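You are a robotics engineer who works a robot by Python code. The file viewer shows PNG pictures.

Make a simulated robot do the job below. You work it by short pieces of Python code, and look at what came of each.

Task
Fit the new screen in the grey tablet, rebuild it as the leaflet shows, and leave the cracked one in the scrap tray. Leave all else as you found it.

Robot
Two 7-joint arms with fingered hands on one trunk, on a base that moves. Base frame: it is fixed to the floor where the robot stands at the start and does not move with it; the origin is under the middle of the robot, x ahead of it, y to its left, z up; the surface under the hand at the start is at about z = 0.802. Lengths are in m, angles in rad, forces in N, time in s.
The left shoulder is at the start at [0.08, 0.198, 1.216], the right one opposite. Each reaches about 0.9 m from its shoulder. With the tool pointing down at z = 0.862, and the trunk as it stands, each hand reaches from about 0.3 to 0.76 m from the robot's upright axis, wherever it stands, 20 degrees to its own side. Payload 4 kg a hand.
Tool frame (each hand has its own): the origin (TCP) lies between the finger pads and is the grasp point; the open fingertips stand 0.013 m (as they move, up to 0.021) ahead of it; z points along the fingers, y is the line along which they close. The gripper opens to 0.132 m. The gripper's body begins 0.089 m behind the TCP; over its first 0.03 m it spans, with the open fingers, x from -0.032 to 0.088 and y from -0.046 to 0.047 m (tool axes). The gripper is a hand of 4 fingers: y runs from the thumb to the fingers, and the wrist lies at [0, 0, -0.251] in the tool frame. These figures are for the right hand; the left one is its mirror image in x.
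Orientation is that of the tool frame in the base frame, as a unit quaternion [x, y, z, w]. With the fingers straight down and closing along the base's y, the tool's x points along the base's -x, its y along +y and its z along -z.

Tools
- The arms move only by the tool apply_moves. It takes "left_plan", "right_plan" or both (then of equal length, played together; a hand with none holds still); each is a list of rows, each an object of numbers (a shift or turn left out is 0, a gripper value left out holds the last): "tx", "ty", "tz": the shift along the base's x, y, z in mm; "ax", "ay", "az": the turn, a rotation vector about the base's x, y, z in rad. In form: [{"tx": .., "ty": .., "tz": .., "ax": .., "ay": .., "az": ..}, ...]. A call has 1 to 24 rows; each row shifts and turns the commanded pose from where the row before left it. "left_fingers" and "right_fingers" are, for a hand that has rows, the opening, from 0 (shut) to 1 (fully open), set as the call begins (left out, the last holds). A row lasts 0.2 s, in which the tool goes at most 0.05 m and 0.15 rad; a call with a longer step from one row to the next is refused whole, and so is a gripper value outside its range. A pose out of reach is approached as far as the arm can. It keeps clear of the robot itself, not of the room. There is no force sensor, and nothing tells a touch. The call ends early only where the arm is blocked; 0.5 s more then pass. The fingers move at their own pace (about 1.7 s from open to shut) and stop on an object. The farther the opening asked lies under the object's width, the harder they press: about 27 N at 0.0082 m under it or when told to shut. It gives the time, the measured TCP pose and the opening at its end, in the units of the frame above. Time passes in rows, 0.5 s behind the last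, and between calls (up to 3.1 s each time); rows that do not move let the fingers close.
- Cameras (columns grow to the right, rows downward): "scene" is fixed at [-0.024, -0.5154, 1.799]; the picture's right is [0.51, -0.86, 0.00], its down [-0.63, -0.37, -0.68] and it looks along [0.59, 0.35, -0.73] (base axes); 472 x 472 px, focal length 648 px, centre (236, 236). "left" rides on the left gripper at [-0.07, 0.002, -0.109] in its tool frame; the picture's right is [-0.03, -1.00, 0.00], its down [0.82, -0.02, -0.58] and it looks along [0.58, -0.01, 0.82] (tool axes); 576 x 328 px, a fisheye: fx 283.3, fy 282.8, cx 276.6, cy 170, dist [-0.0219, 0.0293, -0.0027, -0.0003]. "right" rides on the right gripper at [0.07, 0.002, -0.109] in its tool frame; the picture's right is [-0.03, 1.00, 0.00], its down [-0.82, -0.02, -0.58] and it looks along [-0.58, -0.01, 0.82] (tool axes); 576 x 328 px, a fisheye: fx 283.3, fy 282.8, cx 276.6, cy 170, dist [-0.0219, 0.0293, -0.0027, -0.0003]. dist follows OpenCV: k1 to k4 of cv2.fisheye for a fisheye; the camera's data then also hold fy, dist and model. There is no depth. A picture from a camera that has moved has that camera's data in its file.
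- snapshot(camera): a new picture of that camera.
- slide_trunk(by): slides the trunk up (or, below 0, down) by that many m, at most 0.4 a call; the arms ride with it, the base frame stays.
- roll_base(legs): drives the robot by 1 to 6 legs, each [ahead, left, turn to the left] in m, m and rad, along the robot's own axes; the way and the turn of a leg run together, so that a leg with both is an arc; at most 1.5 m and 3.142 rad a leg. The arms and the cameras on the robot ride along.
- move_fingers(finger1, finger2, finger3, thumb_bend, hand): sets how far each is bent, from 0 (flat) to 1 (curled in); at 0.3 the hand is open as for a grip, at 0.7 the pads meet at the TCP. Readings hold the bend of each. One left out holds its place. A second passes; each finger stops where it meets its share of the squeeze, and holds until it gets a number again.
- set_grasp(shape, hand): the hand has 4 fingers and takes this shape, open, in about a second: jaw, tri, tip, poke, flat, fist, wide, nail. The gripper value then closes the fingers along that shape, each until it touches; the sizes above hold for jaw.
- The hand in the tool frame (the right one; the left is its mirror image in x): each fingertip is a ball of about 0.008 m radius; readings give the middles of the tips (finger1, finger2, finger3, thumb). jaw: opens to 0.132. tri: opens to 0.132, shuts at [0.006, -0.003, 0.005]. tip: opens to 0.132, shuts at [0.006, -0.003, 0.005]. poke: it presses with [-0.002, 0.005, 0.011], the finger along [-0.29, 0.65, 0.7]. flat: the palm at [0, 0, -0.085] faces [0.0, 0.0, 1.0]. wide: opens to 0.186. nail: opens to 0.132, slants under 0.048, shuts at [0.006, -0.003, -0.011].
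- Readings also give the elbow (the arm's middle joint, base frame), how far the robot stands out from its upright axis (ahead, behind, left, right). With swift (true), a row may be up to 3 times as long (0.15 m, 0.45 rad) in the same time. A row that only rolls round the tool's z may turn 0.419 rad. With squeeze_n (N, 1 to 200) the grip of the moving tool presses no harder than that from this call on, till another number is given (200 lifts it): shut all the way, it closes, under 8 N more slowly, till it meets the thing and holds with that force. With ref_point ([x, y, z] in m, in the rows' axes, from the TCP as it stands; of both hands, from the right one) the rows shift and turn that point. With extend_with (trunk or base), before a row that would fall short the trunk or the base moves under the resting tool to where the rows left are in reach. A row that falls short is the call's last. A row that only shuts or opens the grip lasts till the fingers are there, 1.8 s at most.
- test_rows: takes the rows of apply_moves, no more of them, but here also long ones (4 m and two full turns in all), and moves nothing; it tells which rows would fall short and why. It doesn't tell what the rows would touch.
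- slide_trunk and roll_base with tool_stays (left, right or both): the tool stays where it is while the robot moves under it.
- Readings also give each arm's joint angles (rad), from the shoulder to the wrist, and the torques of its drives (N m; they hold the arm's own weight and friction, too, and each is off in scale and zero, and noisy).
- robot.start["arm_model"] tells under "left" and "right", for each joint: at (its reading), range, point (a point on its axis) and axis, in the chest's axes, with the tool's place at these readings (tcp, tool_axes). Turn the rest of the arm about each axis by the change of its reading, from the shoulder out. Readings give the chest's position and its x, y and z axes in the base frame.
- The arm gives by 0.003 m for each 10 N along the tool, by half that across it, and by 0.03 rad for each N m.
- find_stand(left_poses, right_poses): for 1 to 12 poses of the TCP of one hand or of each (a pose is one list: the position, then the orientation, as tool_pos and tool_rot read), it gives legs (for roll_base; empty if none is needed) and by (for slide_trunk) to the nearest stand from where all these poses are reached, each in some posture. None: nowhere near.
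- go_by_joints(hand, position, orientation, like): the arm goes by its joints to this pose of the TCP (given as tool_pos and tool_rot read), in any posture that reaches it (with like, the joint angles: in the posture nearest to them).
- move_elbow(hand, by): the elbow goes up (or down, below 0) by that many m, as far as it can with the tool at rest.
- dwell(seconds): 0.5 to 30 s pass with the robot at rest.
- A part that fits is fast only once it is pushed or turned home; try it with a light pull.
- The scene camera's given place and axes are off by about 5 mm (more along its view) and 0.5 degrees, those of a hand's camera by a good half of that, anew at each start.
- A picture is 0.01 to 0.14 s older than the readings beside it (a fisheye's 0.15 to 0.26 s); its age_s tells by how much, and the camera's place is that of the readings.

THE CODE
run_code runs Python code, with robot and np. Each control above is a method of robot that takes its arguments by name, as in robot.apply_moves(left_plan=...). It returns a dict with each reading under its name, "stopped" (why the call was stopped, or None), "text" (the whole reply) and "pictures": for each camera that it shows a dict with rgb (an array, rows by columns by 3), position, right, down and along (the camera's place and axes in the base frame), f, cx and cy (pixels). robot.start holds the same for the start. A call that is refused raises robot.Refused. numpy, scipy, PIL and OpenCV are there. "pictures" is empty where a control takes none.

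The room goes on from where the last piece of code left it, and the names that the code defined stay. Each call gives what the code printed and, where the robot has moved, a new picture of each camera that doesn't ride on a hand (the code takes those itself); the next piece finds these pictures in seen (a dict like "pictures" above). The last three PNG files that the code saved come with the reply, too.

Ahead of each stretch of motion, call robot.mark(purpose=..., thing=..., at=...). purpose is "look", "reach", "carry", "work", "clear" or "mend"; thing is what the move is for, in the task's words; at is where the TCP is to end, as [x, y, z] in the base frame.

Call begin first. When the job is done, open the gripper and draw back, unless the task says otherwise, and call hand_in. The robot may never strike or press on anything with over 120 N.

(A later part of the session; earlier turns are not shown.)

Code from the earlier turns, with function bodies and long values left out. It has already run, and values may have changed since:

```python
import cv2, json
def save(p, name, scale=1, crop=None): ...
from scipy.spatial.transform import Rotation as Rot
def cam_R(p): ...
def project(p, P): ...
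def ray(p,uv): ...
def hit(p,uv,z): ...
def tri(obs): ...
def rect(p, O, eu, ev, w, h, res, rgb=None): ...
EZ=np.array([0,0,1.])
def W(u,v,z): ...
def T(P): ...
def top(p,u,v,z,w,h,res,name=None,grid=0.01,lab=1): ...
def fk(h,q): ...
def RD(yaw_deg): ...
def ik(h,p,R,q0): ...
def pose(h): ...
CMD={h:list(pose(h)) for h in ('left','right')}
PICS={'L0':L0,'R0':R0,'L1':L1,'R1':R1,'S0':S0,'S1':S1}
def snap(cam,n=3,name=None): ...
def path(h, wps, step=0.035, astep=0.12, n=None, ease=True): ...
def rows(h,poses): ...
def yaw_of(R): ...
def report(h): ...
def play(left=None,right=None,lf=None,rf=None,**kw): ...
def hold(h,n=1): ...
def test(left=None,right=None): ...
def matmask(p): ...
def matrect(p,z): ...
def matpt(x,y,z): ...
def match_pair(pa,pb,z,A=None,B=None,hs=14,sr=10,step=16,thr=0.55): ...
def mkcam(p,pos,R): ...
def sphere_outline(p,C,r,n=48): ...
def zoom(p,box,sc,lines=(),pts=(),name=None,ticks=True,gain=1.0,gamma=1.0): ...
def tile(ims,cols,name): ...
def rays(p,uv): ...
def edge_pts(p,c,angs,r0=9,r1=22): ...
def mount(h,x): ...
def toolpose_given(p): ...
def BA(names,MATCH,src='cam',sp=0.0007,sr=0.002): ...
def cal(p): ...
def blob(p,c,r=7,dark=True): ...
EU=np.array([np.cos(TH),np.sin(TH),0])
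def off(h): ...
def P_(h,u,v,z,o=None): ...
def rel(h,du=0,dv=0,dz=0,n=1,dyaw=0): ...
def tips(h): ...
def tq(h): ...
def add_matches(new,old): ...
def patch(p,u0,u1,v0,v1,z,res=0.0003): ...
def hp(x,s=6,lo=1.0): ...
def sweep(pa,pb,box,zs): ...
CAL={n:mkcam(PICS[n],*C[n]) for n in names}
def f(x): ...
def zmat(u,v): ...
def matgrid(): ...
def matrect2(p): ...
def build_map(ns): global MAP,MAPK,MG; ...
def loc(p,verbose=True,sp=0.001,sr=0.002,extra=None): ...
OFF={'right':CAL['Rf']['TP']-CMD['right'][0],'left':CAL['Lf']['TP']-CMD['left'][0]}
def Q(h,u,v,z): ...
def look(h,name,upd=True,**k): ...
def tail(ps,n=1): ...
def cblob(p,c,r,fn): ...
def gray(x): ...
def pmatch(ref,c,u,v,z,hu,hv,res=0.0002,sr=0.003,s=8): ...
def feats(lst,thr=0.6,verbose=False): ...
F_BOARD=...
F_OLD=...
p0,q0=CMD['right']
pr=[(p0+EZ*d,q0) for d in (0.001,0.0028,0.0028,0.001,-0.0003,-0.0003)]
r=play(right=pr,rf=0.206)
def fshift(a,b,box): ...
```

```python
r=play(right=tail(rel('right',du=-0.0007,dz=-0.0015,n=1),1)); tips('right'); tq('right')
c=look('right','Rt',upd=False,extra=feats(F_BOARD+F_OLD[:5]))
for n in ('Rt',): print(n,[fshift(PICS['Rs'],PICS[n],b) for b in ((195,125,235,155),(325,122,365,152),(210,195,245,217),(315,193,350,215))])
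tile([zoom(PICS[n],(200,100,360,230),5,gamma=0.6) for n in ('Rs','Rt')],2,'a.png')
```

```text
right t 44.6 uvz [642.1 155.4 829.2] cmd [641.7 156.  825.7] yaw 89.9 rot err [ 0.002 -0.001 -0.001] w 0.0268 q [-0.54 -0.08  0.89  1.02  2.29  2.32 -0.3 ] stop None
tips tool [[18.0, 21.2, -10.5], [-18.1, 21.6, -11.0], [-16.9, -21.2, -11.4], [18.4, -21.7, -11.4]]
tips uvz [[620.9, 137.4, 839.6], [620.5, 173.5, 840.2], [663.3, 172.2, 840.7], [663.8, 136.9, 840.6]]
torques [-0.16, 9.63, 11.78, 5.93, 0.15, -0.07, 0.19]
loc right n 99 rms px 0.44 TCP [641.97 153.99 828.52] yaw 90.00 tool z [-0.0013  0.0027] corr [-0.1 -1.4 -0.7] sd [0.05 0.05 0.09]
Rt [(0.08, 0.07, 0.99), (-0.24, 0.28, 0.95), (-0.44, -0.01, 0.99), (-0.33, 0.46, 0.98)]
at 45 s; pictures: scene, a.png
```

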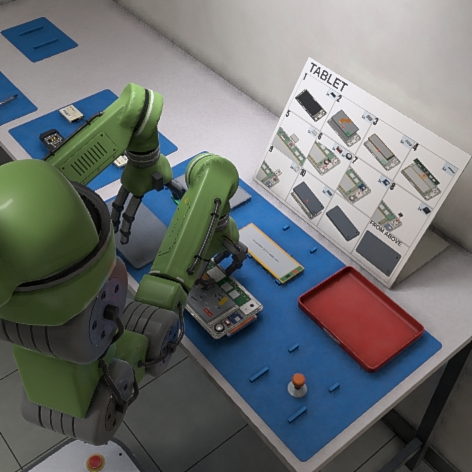

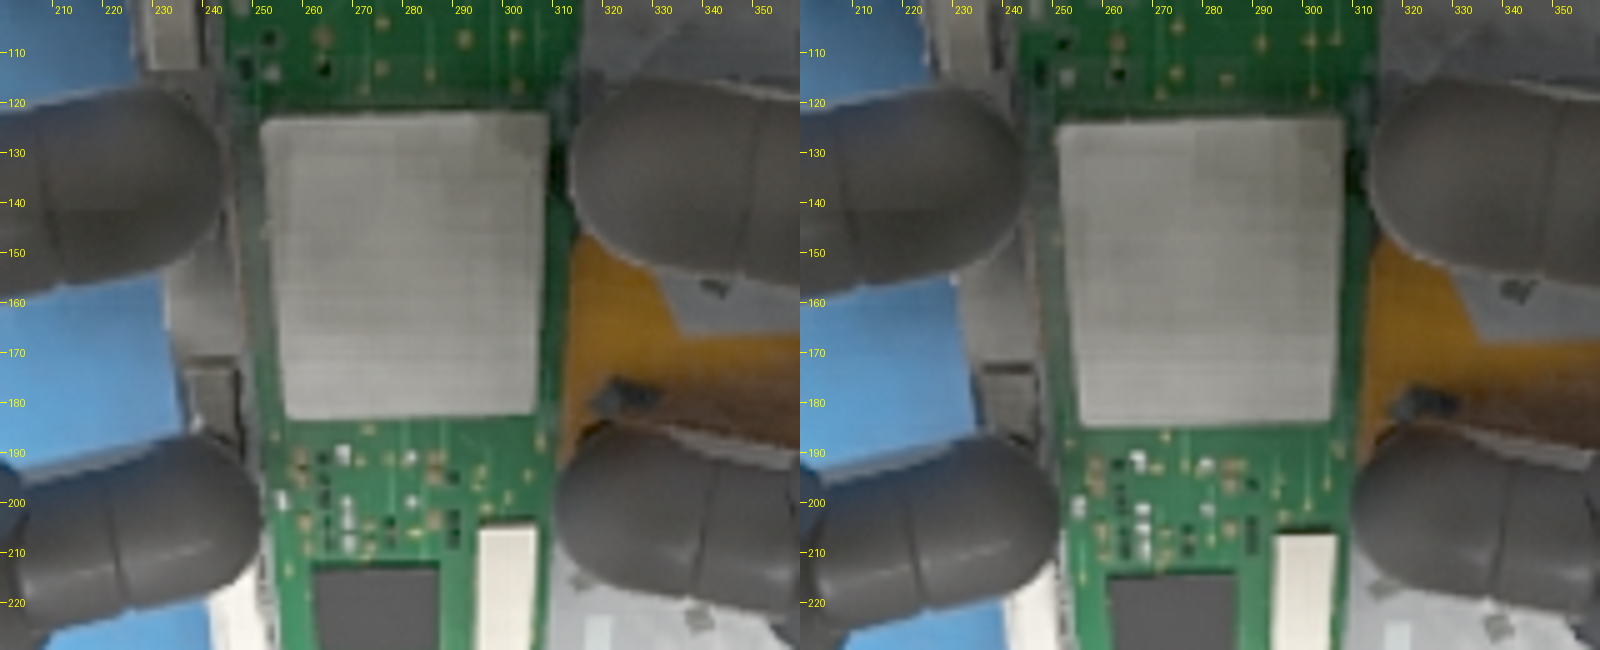

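```python
r=play(right=hold('right',3),rf=0.0,squeeze_n=12); tips('right'); tq('right'); print(r['right_bend'])
c=look('right','Ru',upd=False,extra=feats(F_BOARD+F_OLD[:5]))
tile([zoom(PICS[n],(200,100,360,230),5,gamma=0.6) for n in ('Rt','Ru')],2,'a.png')
```

```text
right t 45.6 uvz [642.2 155.5 829.5] cmd [641.7 156.  825.7] yaw 89.9 rot err [ 0.002 -0.001 -0.001] w 0.0234 q [-0.54 -0.08  0.89  1.02  2.29  2.33 -0.3 ] stop None
tips tool [[18.1, 19.1, -10.9], [-18.0, 19.7, -10.9], [-18.8, -20.6, -10.3], [17.4, -21.3, -9.5]]
tips uvz [[623.0, 137.4, 840.3], [622.5, 173.5, 840.4], [662.8, 174.2, 839.9], [663.4, 138.0, 839.0]]
torques [-0.23, 9.34, 10.79, 5.47, 0.06, 0.18, 0.1]
[0.69, 0.69, 0.68, 0.52]
loc right n 100 rms px 0.44 TCP [641.52 154.66 828.64] yaw 90.07 tool z [-0.0007  0.0041] corr [-0.6 -0.8 -0.9] sd [0.05 0.05 0.09]
at 46 s; pictures: scene, a.png
```

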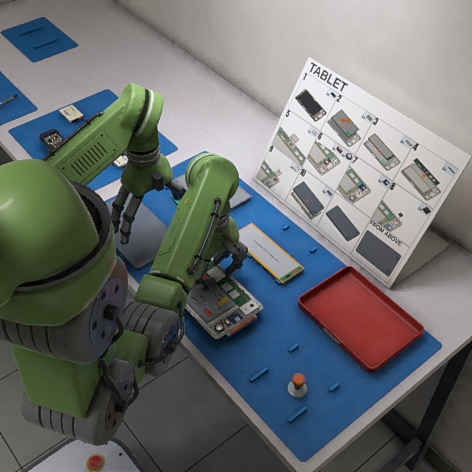

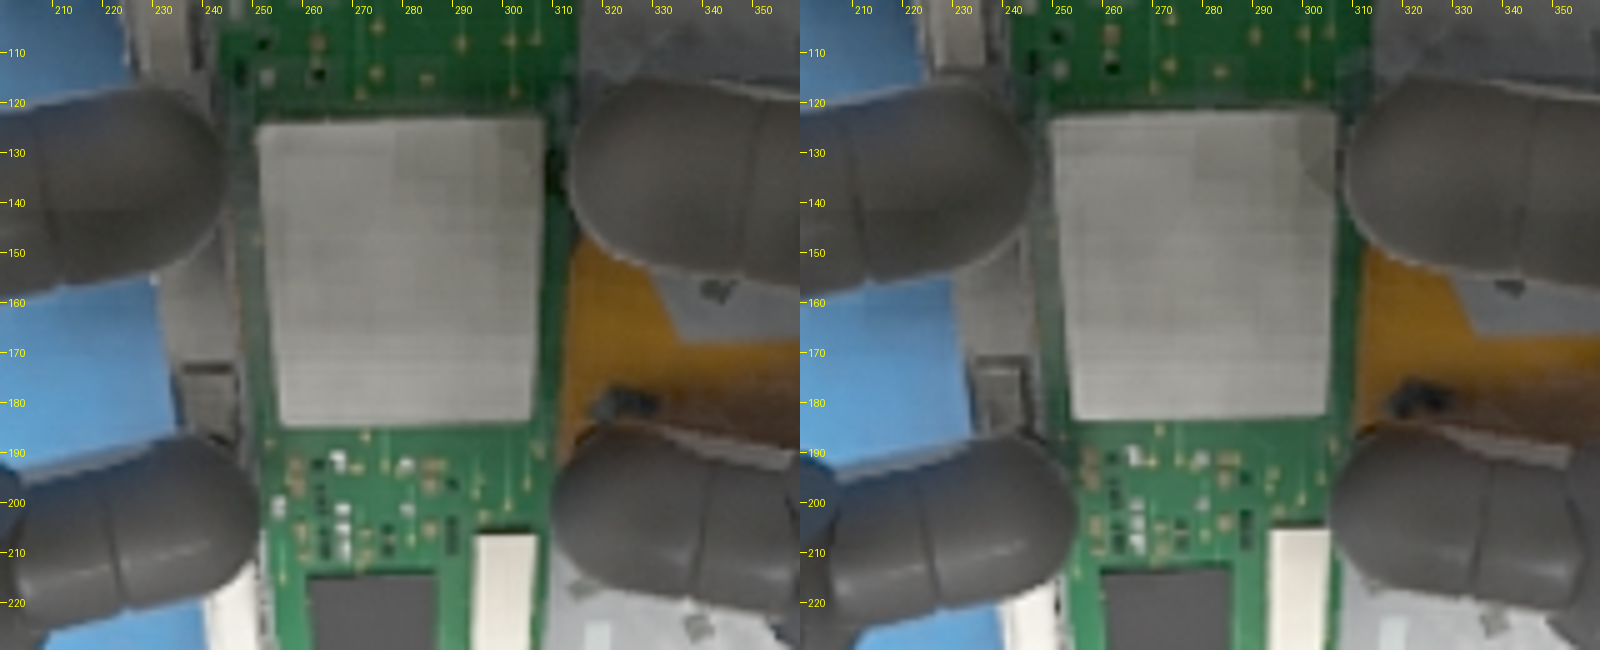

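```python
def fshift(a,b,box,sr=8):
    A=gray(np.asarray(a['rgb']).astype(np.float32))[box[1]:box[3],box[0]:box[2]]; Bb=gray(np.asarray(b['rgb']).astype(np.float32))[box[1]-sr:box[3]+sr,box[0]-sr:box[2]+sr]
    S=cv2.matchTemplate(Bb,A,cv2.TM_CCOEFF_NORMED); j,i=np.unravel_index(S.argmax(),S.shape); j=min(max(j,1),2*sr-1); i=min(max(i,1),2*sr-1)
    return round(float(i-sr+0.5*(S[j,i-1]-S[j,i+1])/(S[j,i-1]-2*S[j,i]+S[j,i+1])),2), round(float(j-sr+0.5*(S[j-1,i]-S[j+1,i])/(S[j-1,i]-2*S[j,i]+S[j+1,i])),2), round(float(S.max()),2)
FB=((160,118,200,165),(362,114,400,162),(175,188,215,222),(352,185,392,215))
for n in ('Rq','Rr','Rs','Rt','Ru'): print(n,'thumb,f1,f3,f2',[fshift(PICS['Ro'],PICS[n],b) for b in FB],(T(CAL[n]['TP'])*1000).round(2))
tile([zoom(PICS[n],(215,95,265,175),12,gamma=0.5) for n in ('Rr','Rt','Ru')],3,'a.png')
```

```text
Rq thumb,f1,f3,f2 [(-0.6, -0.11, 0.99), (-0.51, -0.97, 0.78), (-0.1, -0.02, 1.0), (0.26, 0.11, 0.79)] [641.03 155.09 829.51]
Rr thumb,f1,f3,f2 [(1.31, -0.26, 0.98), (-3.48, -1.29, 0.76), (19.55, -0.1, 0.39), (-2.42, 0.27, 0.75)] [641.79 154.58 829.72]
Rs thumb,f1,f3,f2 [(-1.78, -0.12, 0.99), (1.43, -0.37, 0.82), (-1.07, -0.08, 1.0), (1.46, -0.07, 0.8)] [642.32 153.82 829.89]
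Rt thumb,f1,f3,f2 [(-1.66, -0.15, 0.99), (1.46, -0.37, 0.79), (-1.49, -0.09, 0.99), (1.23, 0.15, 0.74)] [641.97 153.99 828.52]
Ru thumb,f1,f3,f2 [(0.45, -0.68, 0.98), (-3.61, -1.12, 0.72), (1.75, -0.83, 0.99), (4.79, 9.78, 0.73)] [641.52 154.66 828.64]
at 46 s; pictures: a.png
```

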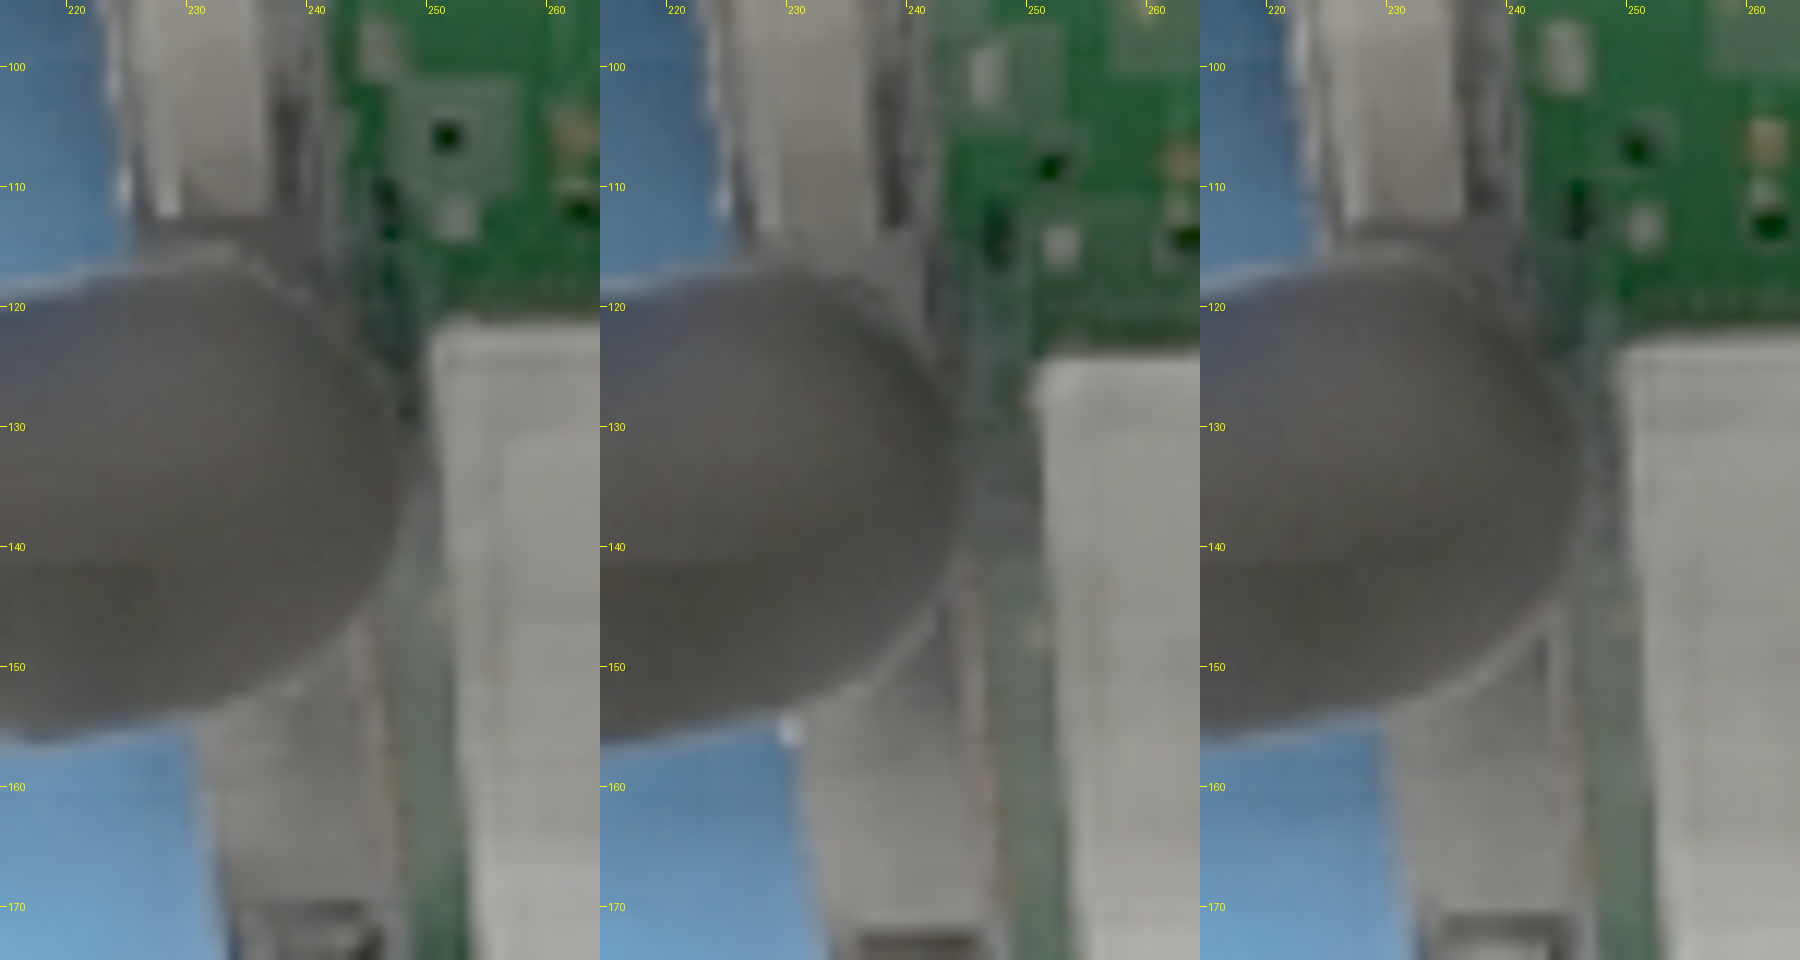

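```python
robot.mark(purpose='work',thing='main board',at=list(W(0.6415,0.1545,0.836)))
BRD_GRIP=dict(cmd=(CMD['right'][0].copy(),CMD['right'][1]),pic=c)
r=play(right=tail(rel('right',dz=0.008,n=4),1)); tips('right'); tq('right'); print(r['right_bend'])
c=look('right','Rv',upd=False,extra=feats(F_OLD[:5])); l=snap('left',name='Lv')
tile([zoom(PICS[n],(170,0,400,290),4,gamma=0.6) for n in ('Ru','Rv')],2,'a.png')
tile([zoom(PICS[n],(240,170,390,310),6,gamma=0.8) for n in ('Lo','Lv')],2,'b.png')
```

```text
right t 46.7 uvz [643.3 153.9 834.6] cmd [641.7 156.  833.7] yaw 89.8 rot err [ 0.002 -0.001 -0.002] w 0.0222 q [-0.54 -0.08  0.91  1.02  2.27  2.35 -0.31] stop None
tips tool [[18.1, 19.1, -10.9], [-18.5, 18.5, -9.6], [-18.8, -20.6, -10.3], [18.4, -18.8, -10.6]]
tips uvz [[624.1, 135.8, 845.4], [624.9, 172.4, 844.2], [664.0, 172.6, 845.0], [662.0, 135.4, 845.2]]
torques [0.04, 9.5, 12.48, 6.87, -0.14, -0.07, 0.01]
[0.69, 0.69, 0.68, 0.53]
loc right n 96 rms px 0.41 TCP [641.45 154.45 832.92] yaw 90.01 tool z [-0.0018  0.0042] corr [-1.8  0.6 -1.7] sd [0.06 0.06 0.11]
at 47 s; pictures: scene, a.png, b.png
```

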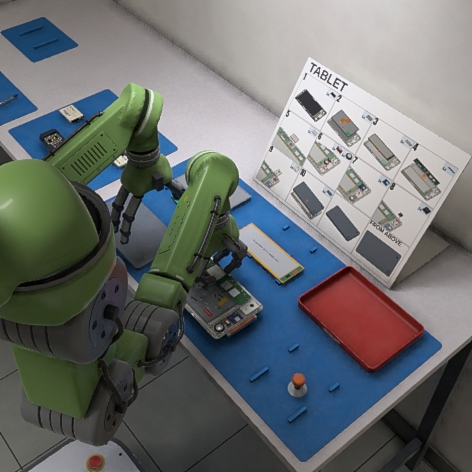

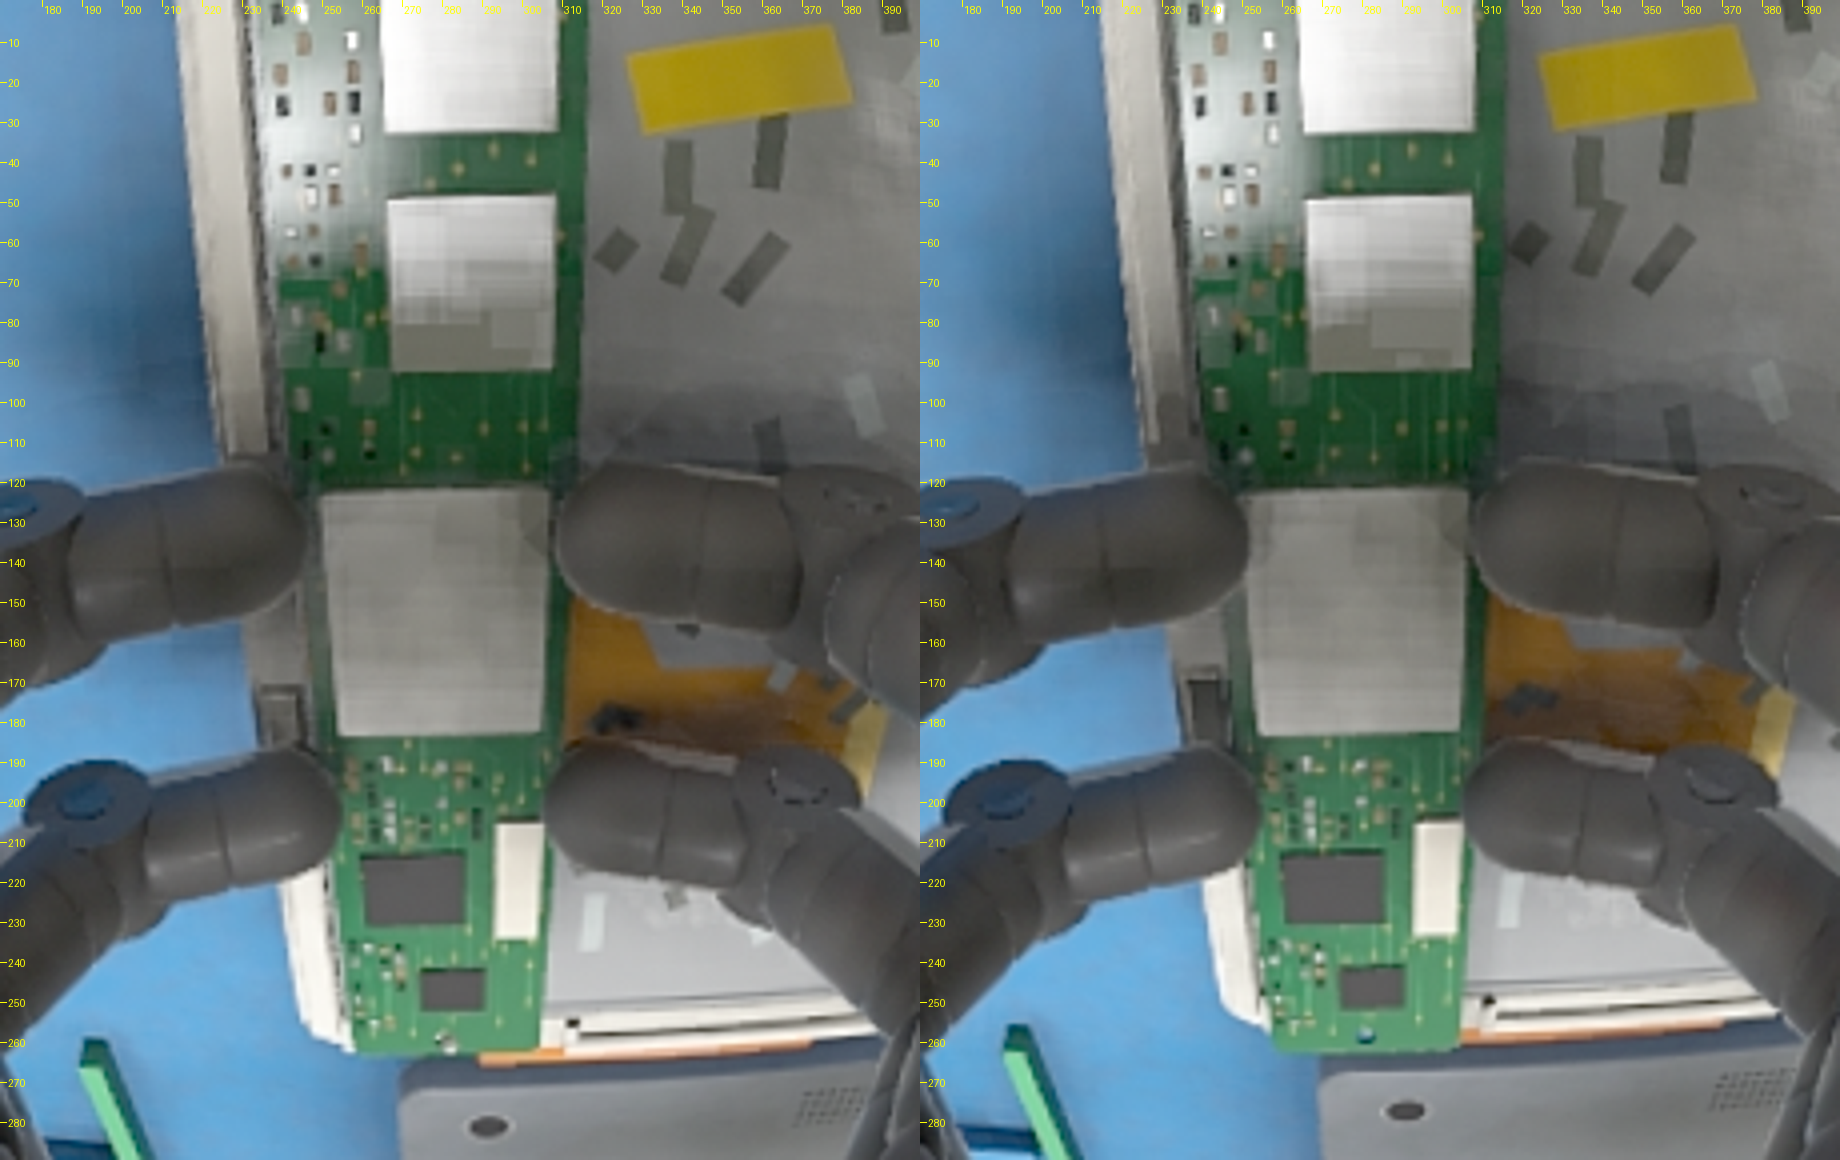

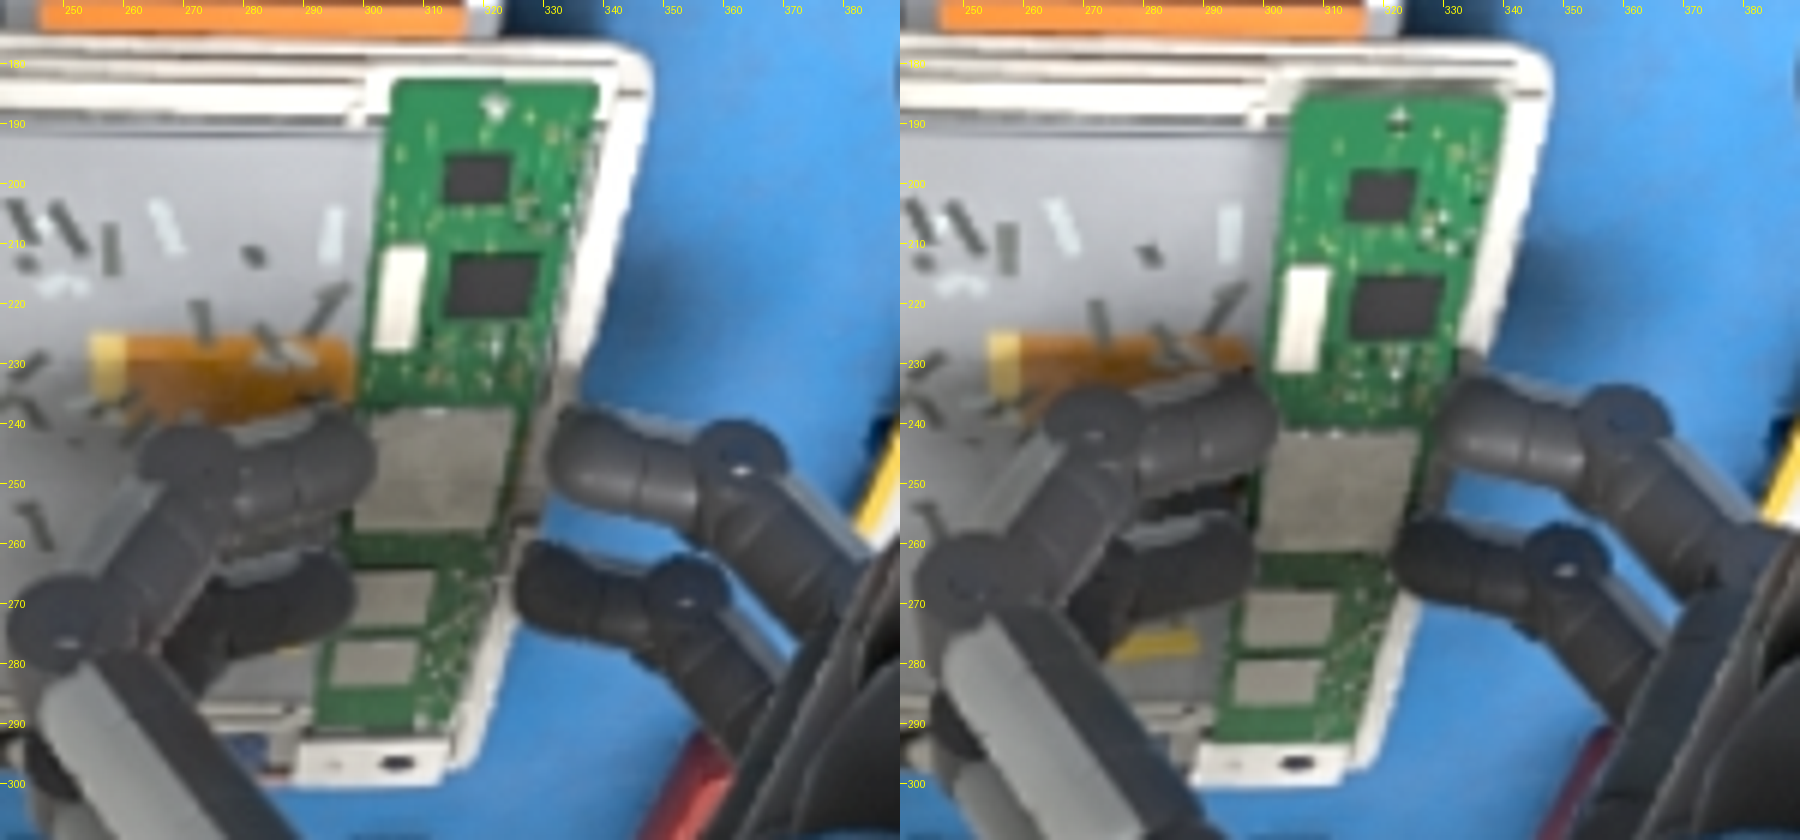

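```python
OFF['right']=W(-0.0003,-0.0015,0.0012)
robot.mark(purpose='carry',thing='main board',at=list(W(0.6562,-0.074,0.8074)))
pr=tail(path('right',[(Q('right',0.6415,0.153,0.856),None),(Q('right',0.655,-0.06,0.854),None),(Q('right',0.6562,-0.074,0.84),None),(Q('right',0.6562,-0.074,0.816),None)],step=0.028),1)
r=play(right=pr); tq('right')
c=look('right','Rw'); l=look('left','Lw')
save(c,'a.png',2); top(l,0.607,0.135,0.8312,0.22,0.13,0.00016,'b.png',0.01)
print(fshift(PICS['Rv'],PICS['Rw'],(255,185,300,255)))
```

```text
right t 49.4 uvz [655.2 -74.4 815.9] cmd [656.5 -72.5 814.8] yaw 89.9 rot err [ 0.004  0.002 -0.001] w 0.022 q [ 0.01 -0.34  1.04  1.12  2.31  2.3  -0.83] stop None
torques [0.13, 7.53, 12.4, 7.05, -0.1, -0.25, 0.17]
loc right n 48 rms px 0.24 TCP [655.09 -74.37 815.95] yaw 89.98 tool z [-0.0021  0.0044] corr [-0.1  0.   0.1] sd [0.17 0.1  0.15]
loc left n 146 rms px 0.30 TCP [600.43 301.02 901.27] yaw 90.01 tool z [0.0001 0.0034] corr [ 0.2 -0.8 -0.2] sd [0.16 0.13 0.25]
(-0.03, 0.01, 0.88)
at 49 s; pictures: scene, a.png, b.png
```

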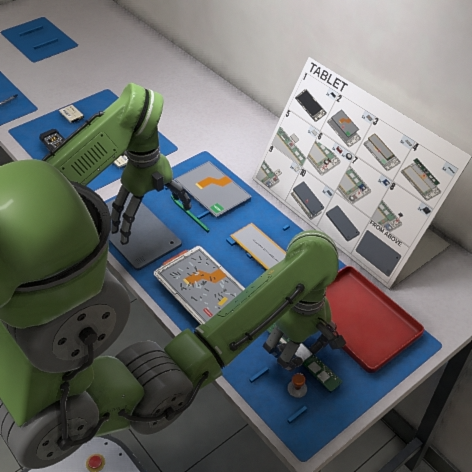

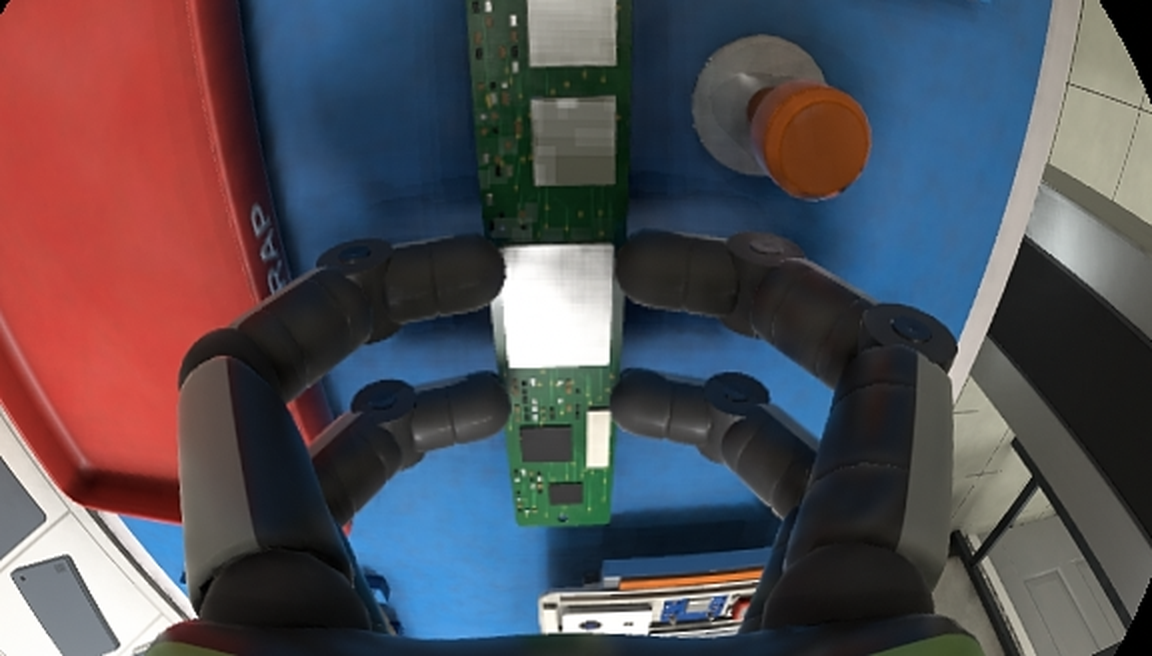

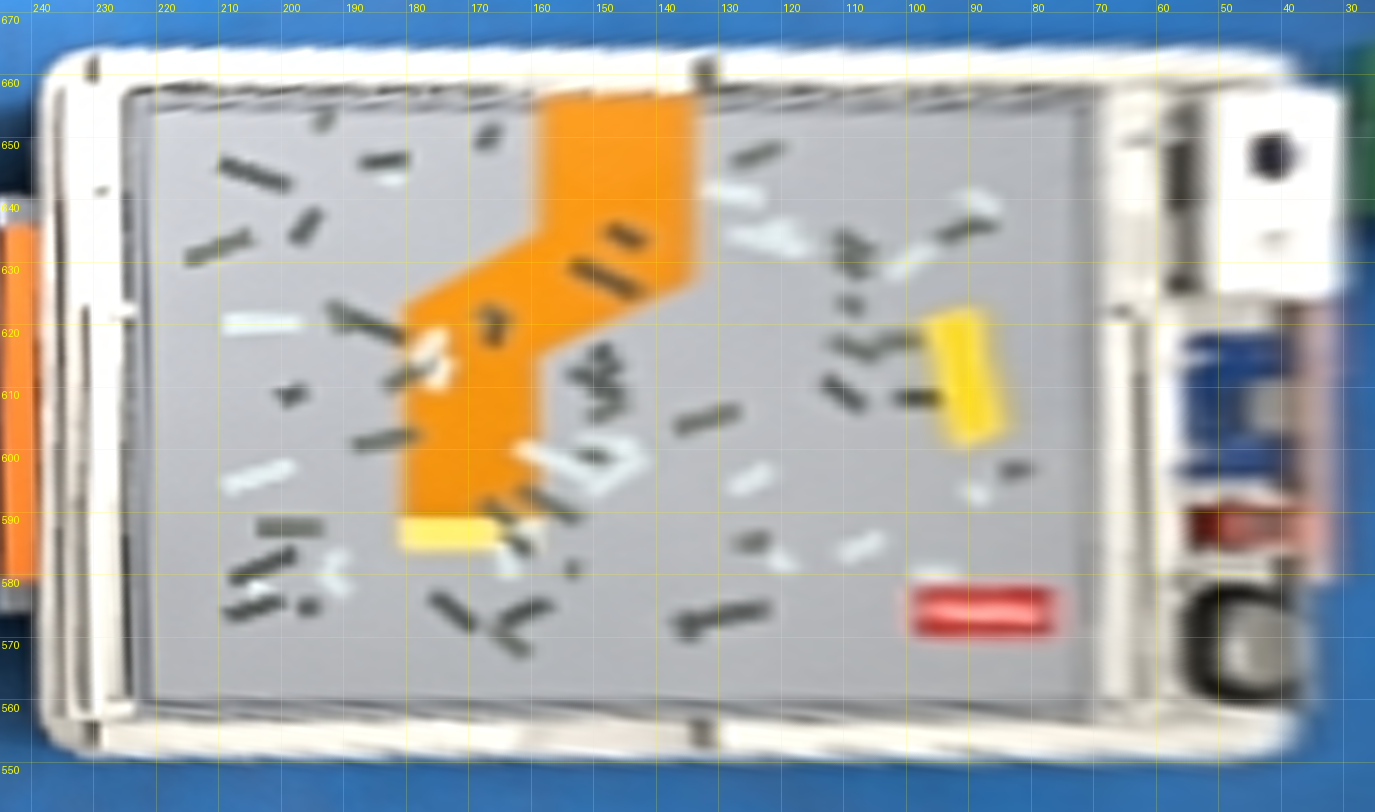

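```python
pr=tail(path('right',[(Q('right',0.6562,-0.074,0.8063),None)],n=3),1)
r=play(right=pr); tq('right'); tips('right')
c=look('right','Rx',upd=False)
print(fshift(PICS['Rv'],PICS['Rx'],(255,185,300,255)),fshift(PICS['Rw'],PICS['Rx'],(250,10,310,100)))
save(c,'a.png',2)
```

```text
right t 50.9 uvz [656.3 -73.9 807.1] cmd [657.6 -72.1 805.1] yaw 89.9 rot err [ 0.002 -0.001 -0.001] w 0.0216 q [ 0.01 -0.32  1.01  1.12  2.33  2.26 -0.8 ] stop None
torques [0.0, 6.49, 11.72, 6.0, -0.11, -0.03, 0.12]
tips tool [[17.8, 17.8, -11.3], [-18.5, 18.5, -9.6], [-18.8, -20.6, -10.3], [18.5, -18.0, -11.3]]
tips uvz [[638.4, -91.7, 818.4], [637.8, -55.4, 816.7], [676.9, -55.1, 817.5], [674.2, -92.4, 818.4]]
loc right n 45 rms px 0.41 TCP [656.22 -73.87 807.86] yaw 89.95 tool z [0.0014 0.0021] corr [-0.1  0.   0.8] sd [0.17 0.09 0.15]
(-0.01, 0.07, 0.85) (-2.86, -0.37, 0.96)
at 51 s; pictures: scene, a.png
```

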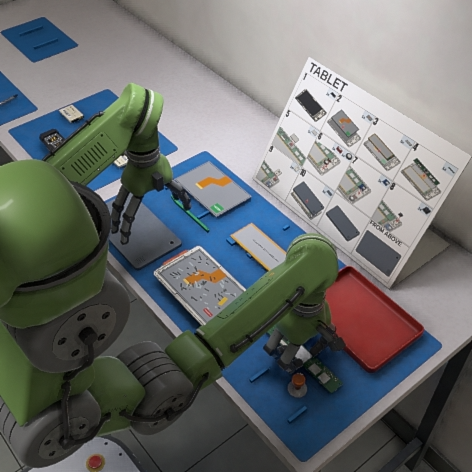

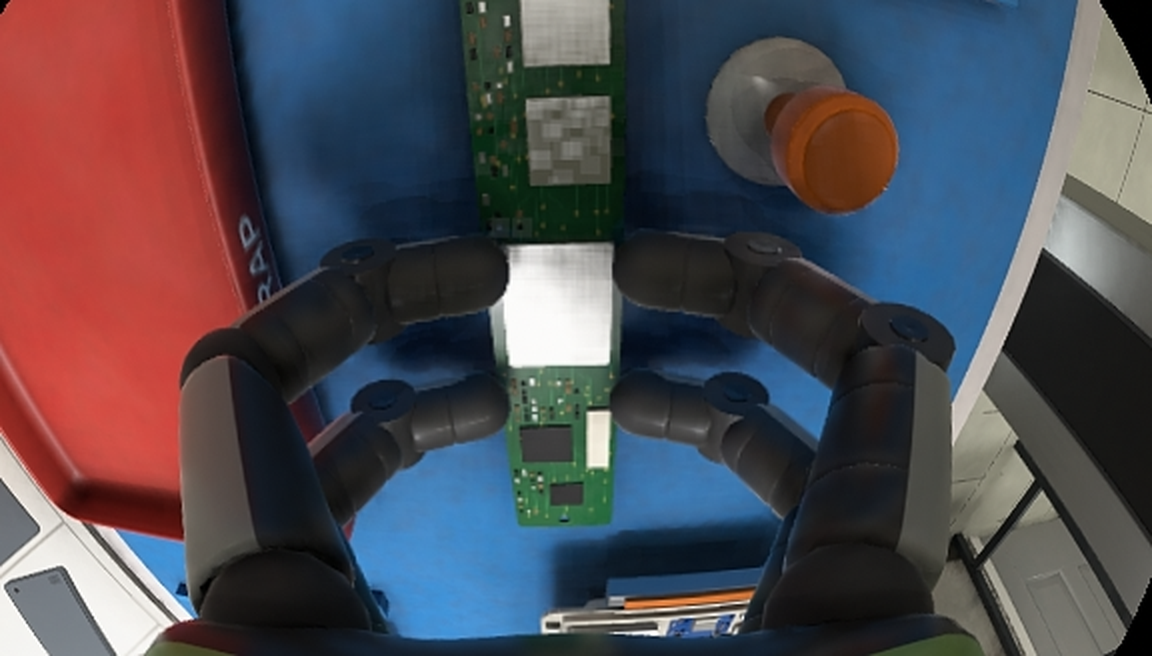

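```python
BRD_REST=dict(cmd=(CMD['right'][0].copy(),CMD['right'][1]),pic=c)
robot.mark(purpose='clear',thing='main board',at=list(W(0.656,-0.074,0.84)))
p0,q0=CMD['right']
pr=[(p0+EZ*d,q0) for d in (0,0.0005,0.004,0.014,0.028,0.034,0.034)]
r=play(right=pr,rf=0.25); tq('right'); tips('right')
c=look('right','Ry')
save(c,'a.png',2); top(c,0.656,-0.07,0.8113,0.2,0.08,0.00014,'b.png',0.005,2)
```

```text
right t 53.4 uvz [657.8 -73.6 839.7] cmd [657.6 -72.1 839.1] yaw 89.9 rot err [ 0.002 -0.001 -0.001] w 0.033 q [ 0.   -0.35  1.11  1.11  2.25  2.38 -0.88] stop None
torques [0.55, 7.48, 12.37, 6.34, -0.15, -0.08, 0.07]
tips tool [[18.2, 23.3, -11.0], [-17.8, 24.6, -10.1], [-18.2, -25.0, -10.0], [18.3, -24.8, -11.5]]
tips uvz [[634.4, -91.7, 850.6], [633.2, -55.7, 849.8], [682.8, -55.4, 849.8], [682.5, -91.9, 851.2]]
loc right n 68 rms px 0.36 TCP [657.14 -72.51 839.18] yaw 89.97 tool z [0.001  0.0027] corr [-0.6  1.  -0.5] sd [0.18 0.12 0.17]
at 53 s; pictures: scene, a.png, b.png
```

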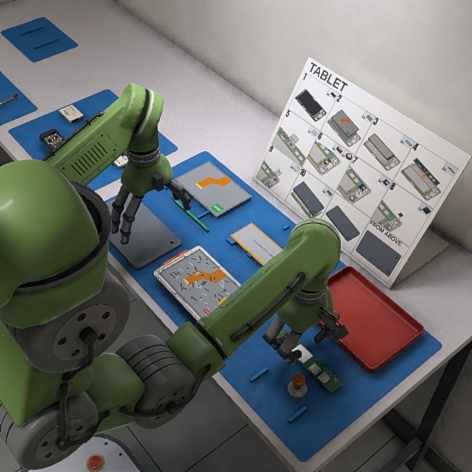

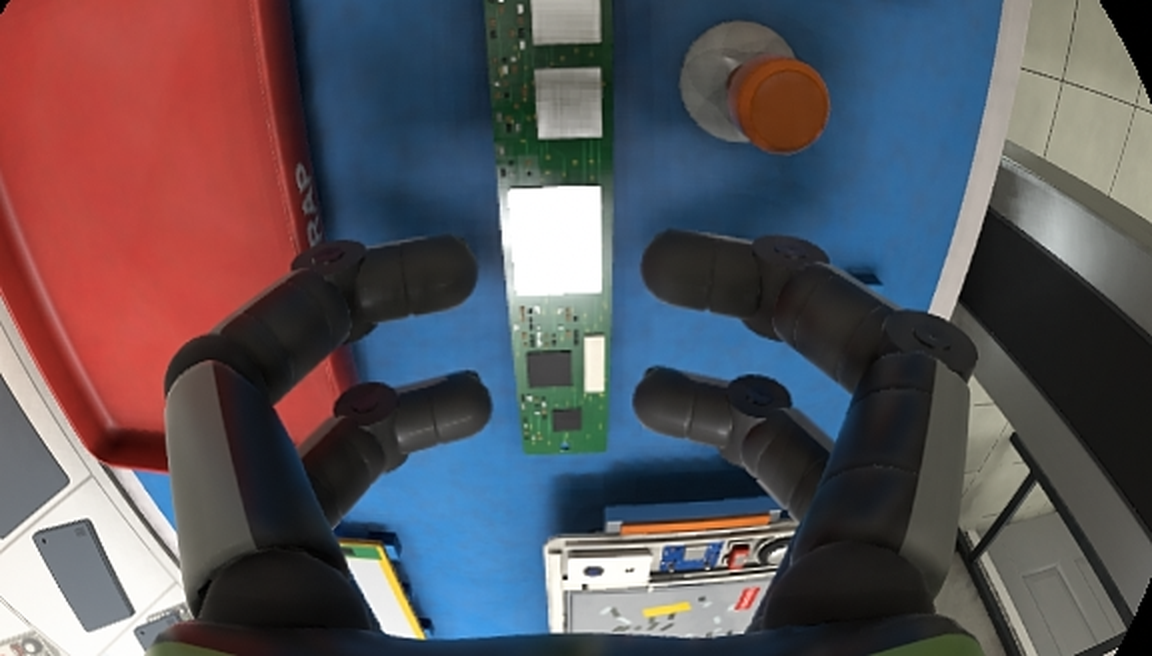

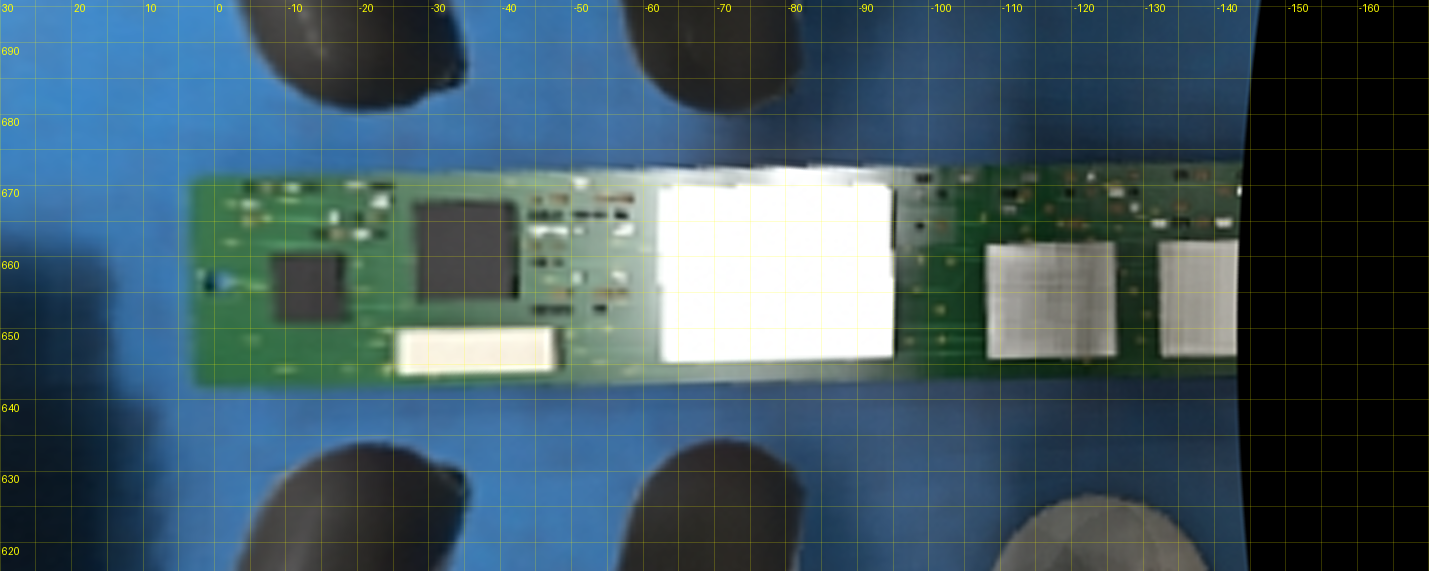

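```python
RT=Rot.from_rotvec(EU*np.radians(5.5))*RD(90)
robot.mark(purpose='reach',thing='cracked screen',at=list(W(0.6075,0.163,0.843)))
OFF['right']=W(-0.0003,-0.0015,0.0012)
pr=tail(path('right',[(Q('right',0.645,-0.04,0.866),None),(Q('right',0.609,0.15,0.866),RT),(Q('right',0.6075,0.163,0.854),RT)],step=0.028),2)
r=play(right=pr,rf=0.668); tq('right'); tips('right'); print(r['right_bend'])
c=look('right','Rz',extra=feats(F_OLD[:5])); l=look('left','Lz')
save(c,'a.png',2); zoom(l,(170,190,400,310),6,name='c.png',gamma=0.7)
top(c,0.6075,0.15,0.8312,0.18,0.13,0.00014,'b.png',0.005,2)
```

```text
right t 56.3 uvz [605.6 163.9 854.2] cmd [607.8 164.5 852.8] yaw 89.9 rot err [ 0.001 -0.001 -0.002] w 0.0876 q [-0.56 -0.23  0.97  1.2   2.31  2.4  -0.31] stop None
torques [0.7, 8.31, 11.73, 6.79, 0.08, -0.22, 0.04]
tips tool [[18.3, 51.8, 5.4], [-18.2, 52.2, 5.0], [-18.4, -51.7, 5.1], [18.4, -51.9, 5.1]]
tips uvz [[553.8, 146.4, 847.0], [553.5, 182.7, 850.9], [657.4, 182.6, 850.9], [657.5, 146.0, 847.4]]
[0.43, 0.43, 0.43, 0.44]
loc right n 100 rms px 0.35 TCP [605.65 163.27 853.98] yaw 89.91 tool z [-0.0018  0.098 ] corr [ 0.  -0.7 -0.2] sd [0.07 0.08 0.18]
loc left n 109 rms px 0.28 TCP [600.3  301.55 901.41] yaw 89.97 tool z [0.0001 0.0038] corr [ 0.1 -0.6  0. ] sd [0.17 0.17 0.25]
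at 56 s; pictures: scene, a.png, c.png, b.png
```

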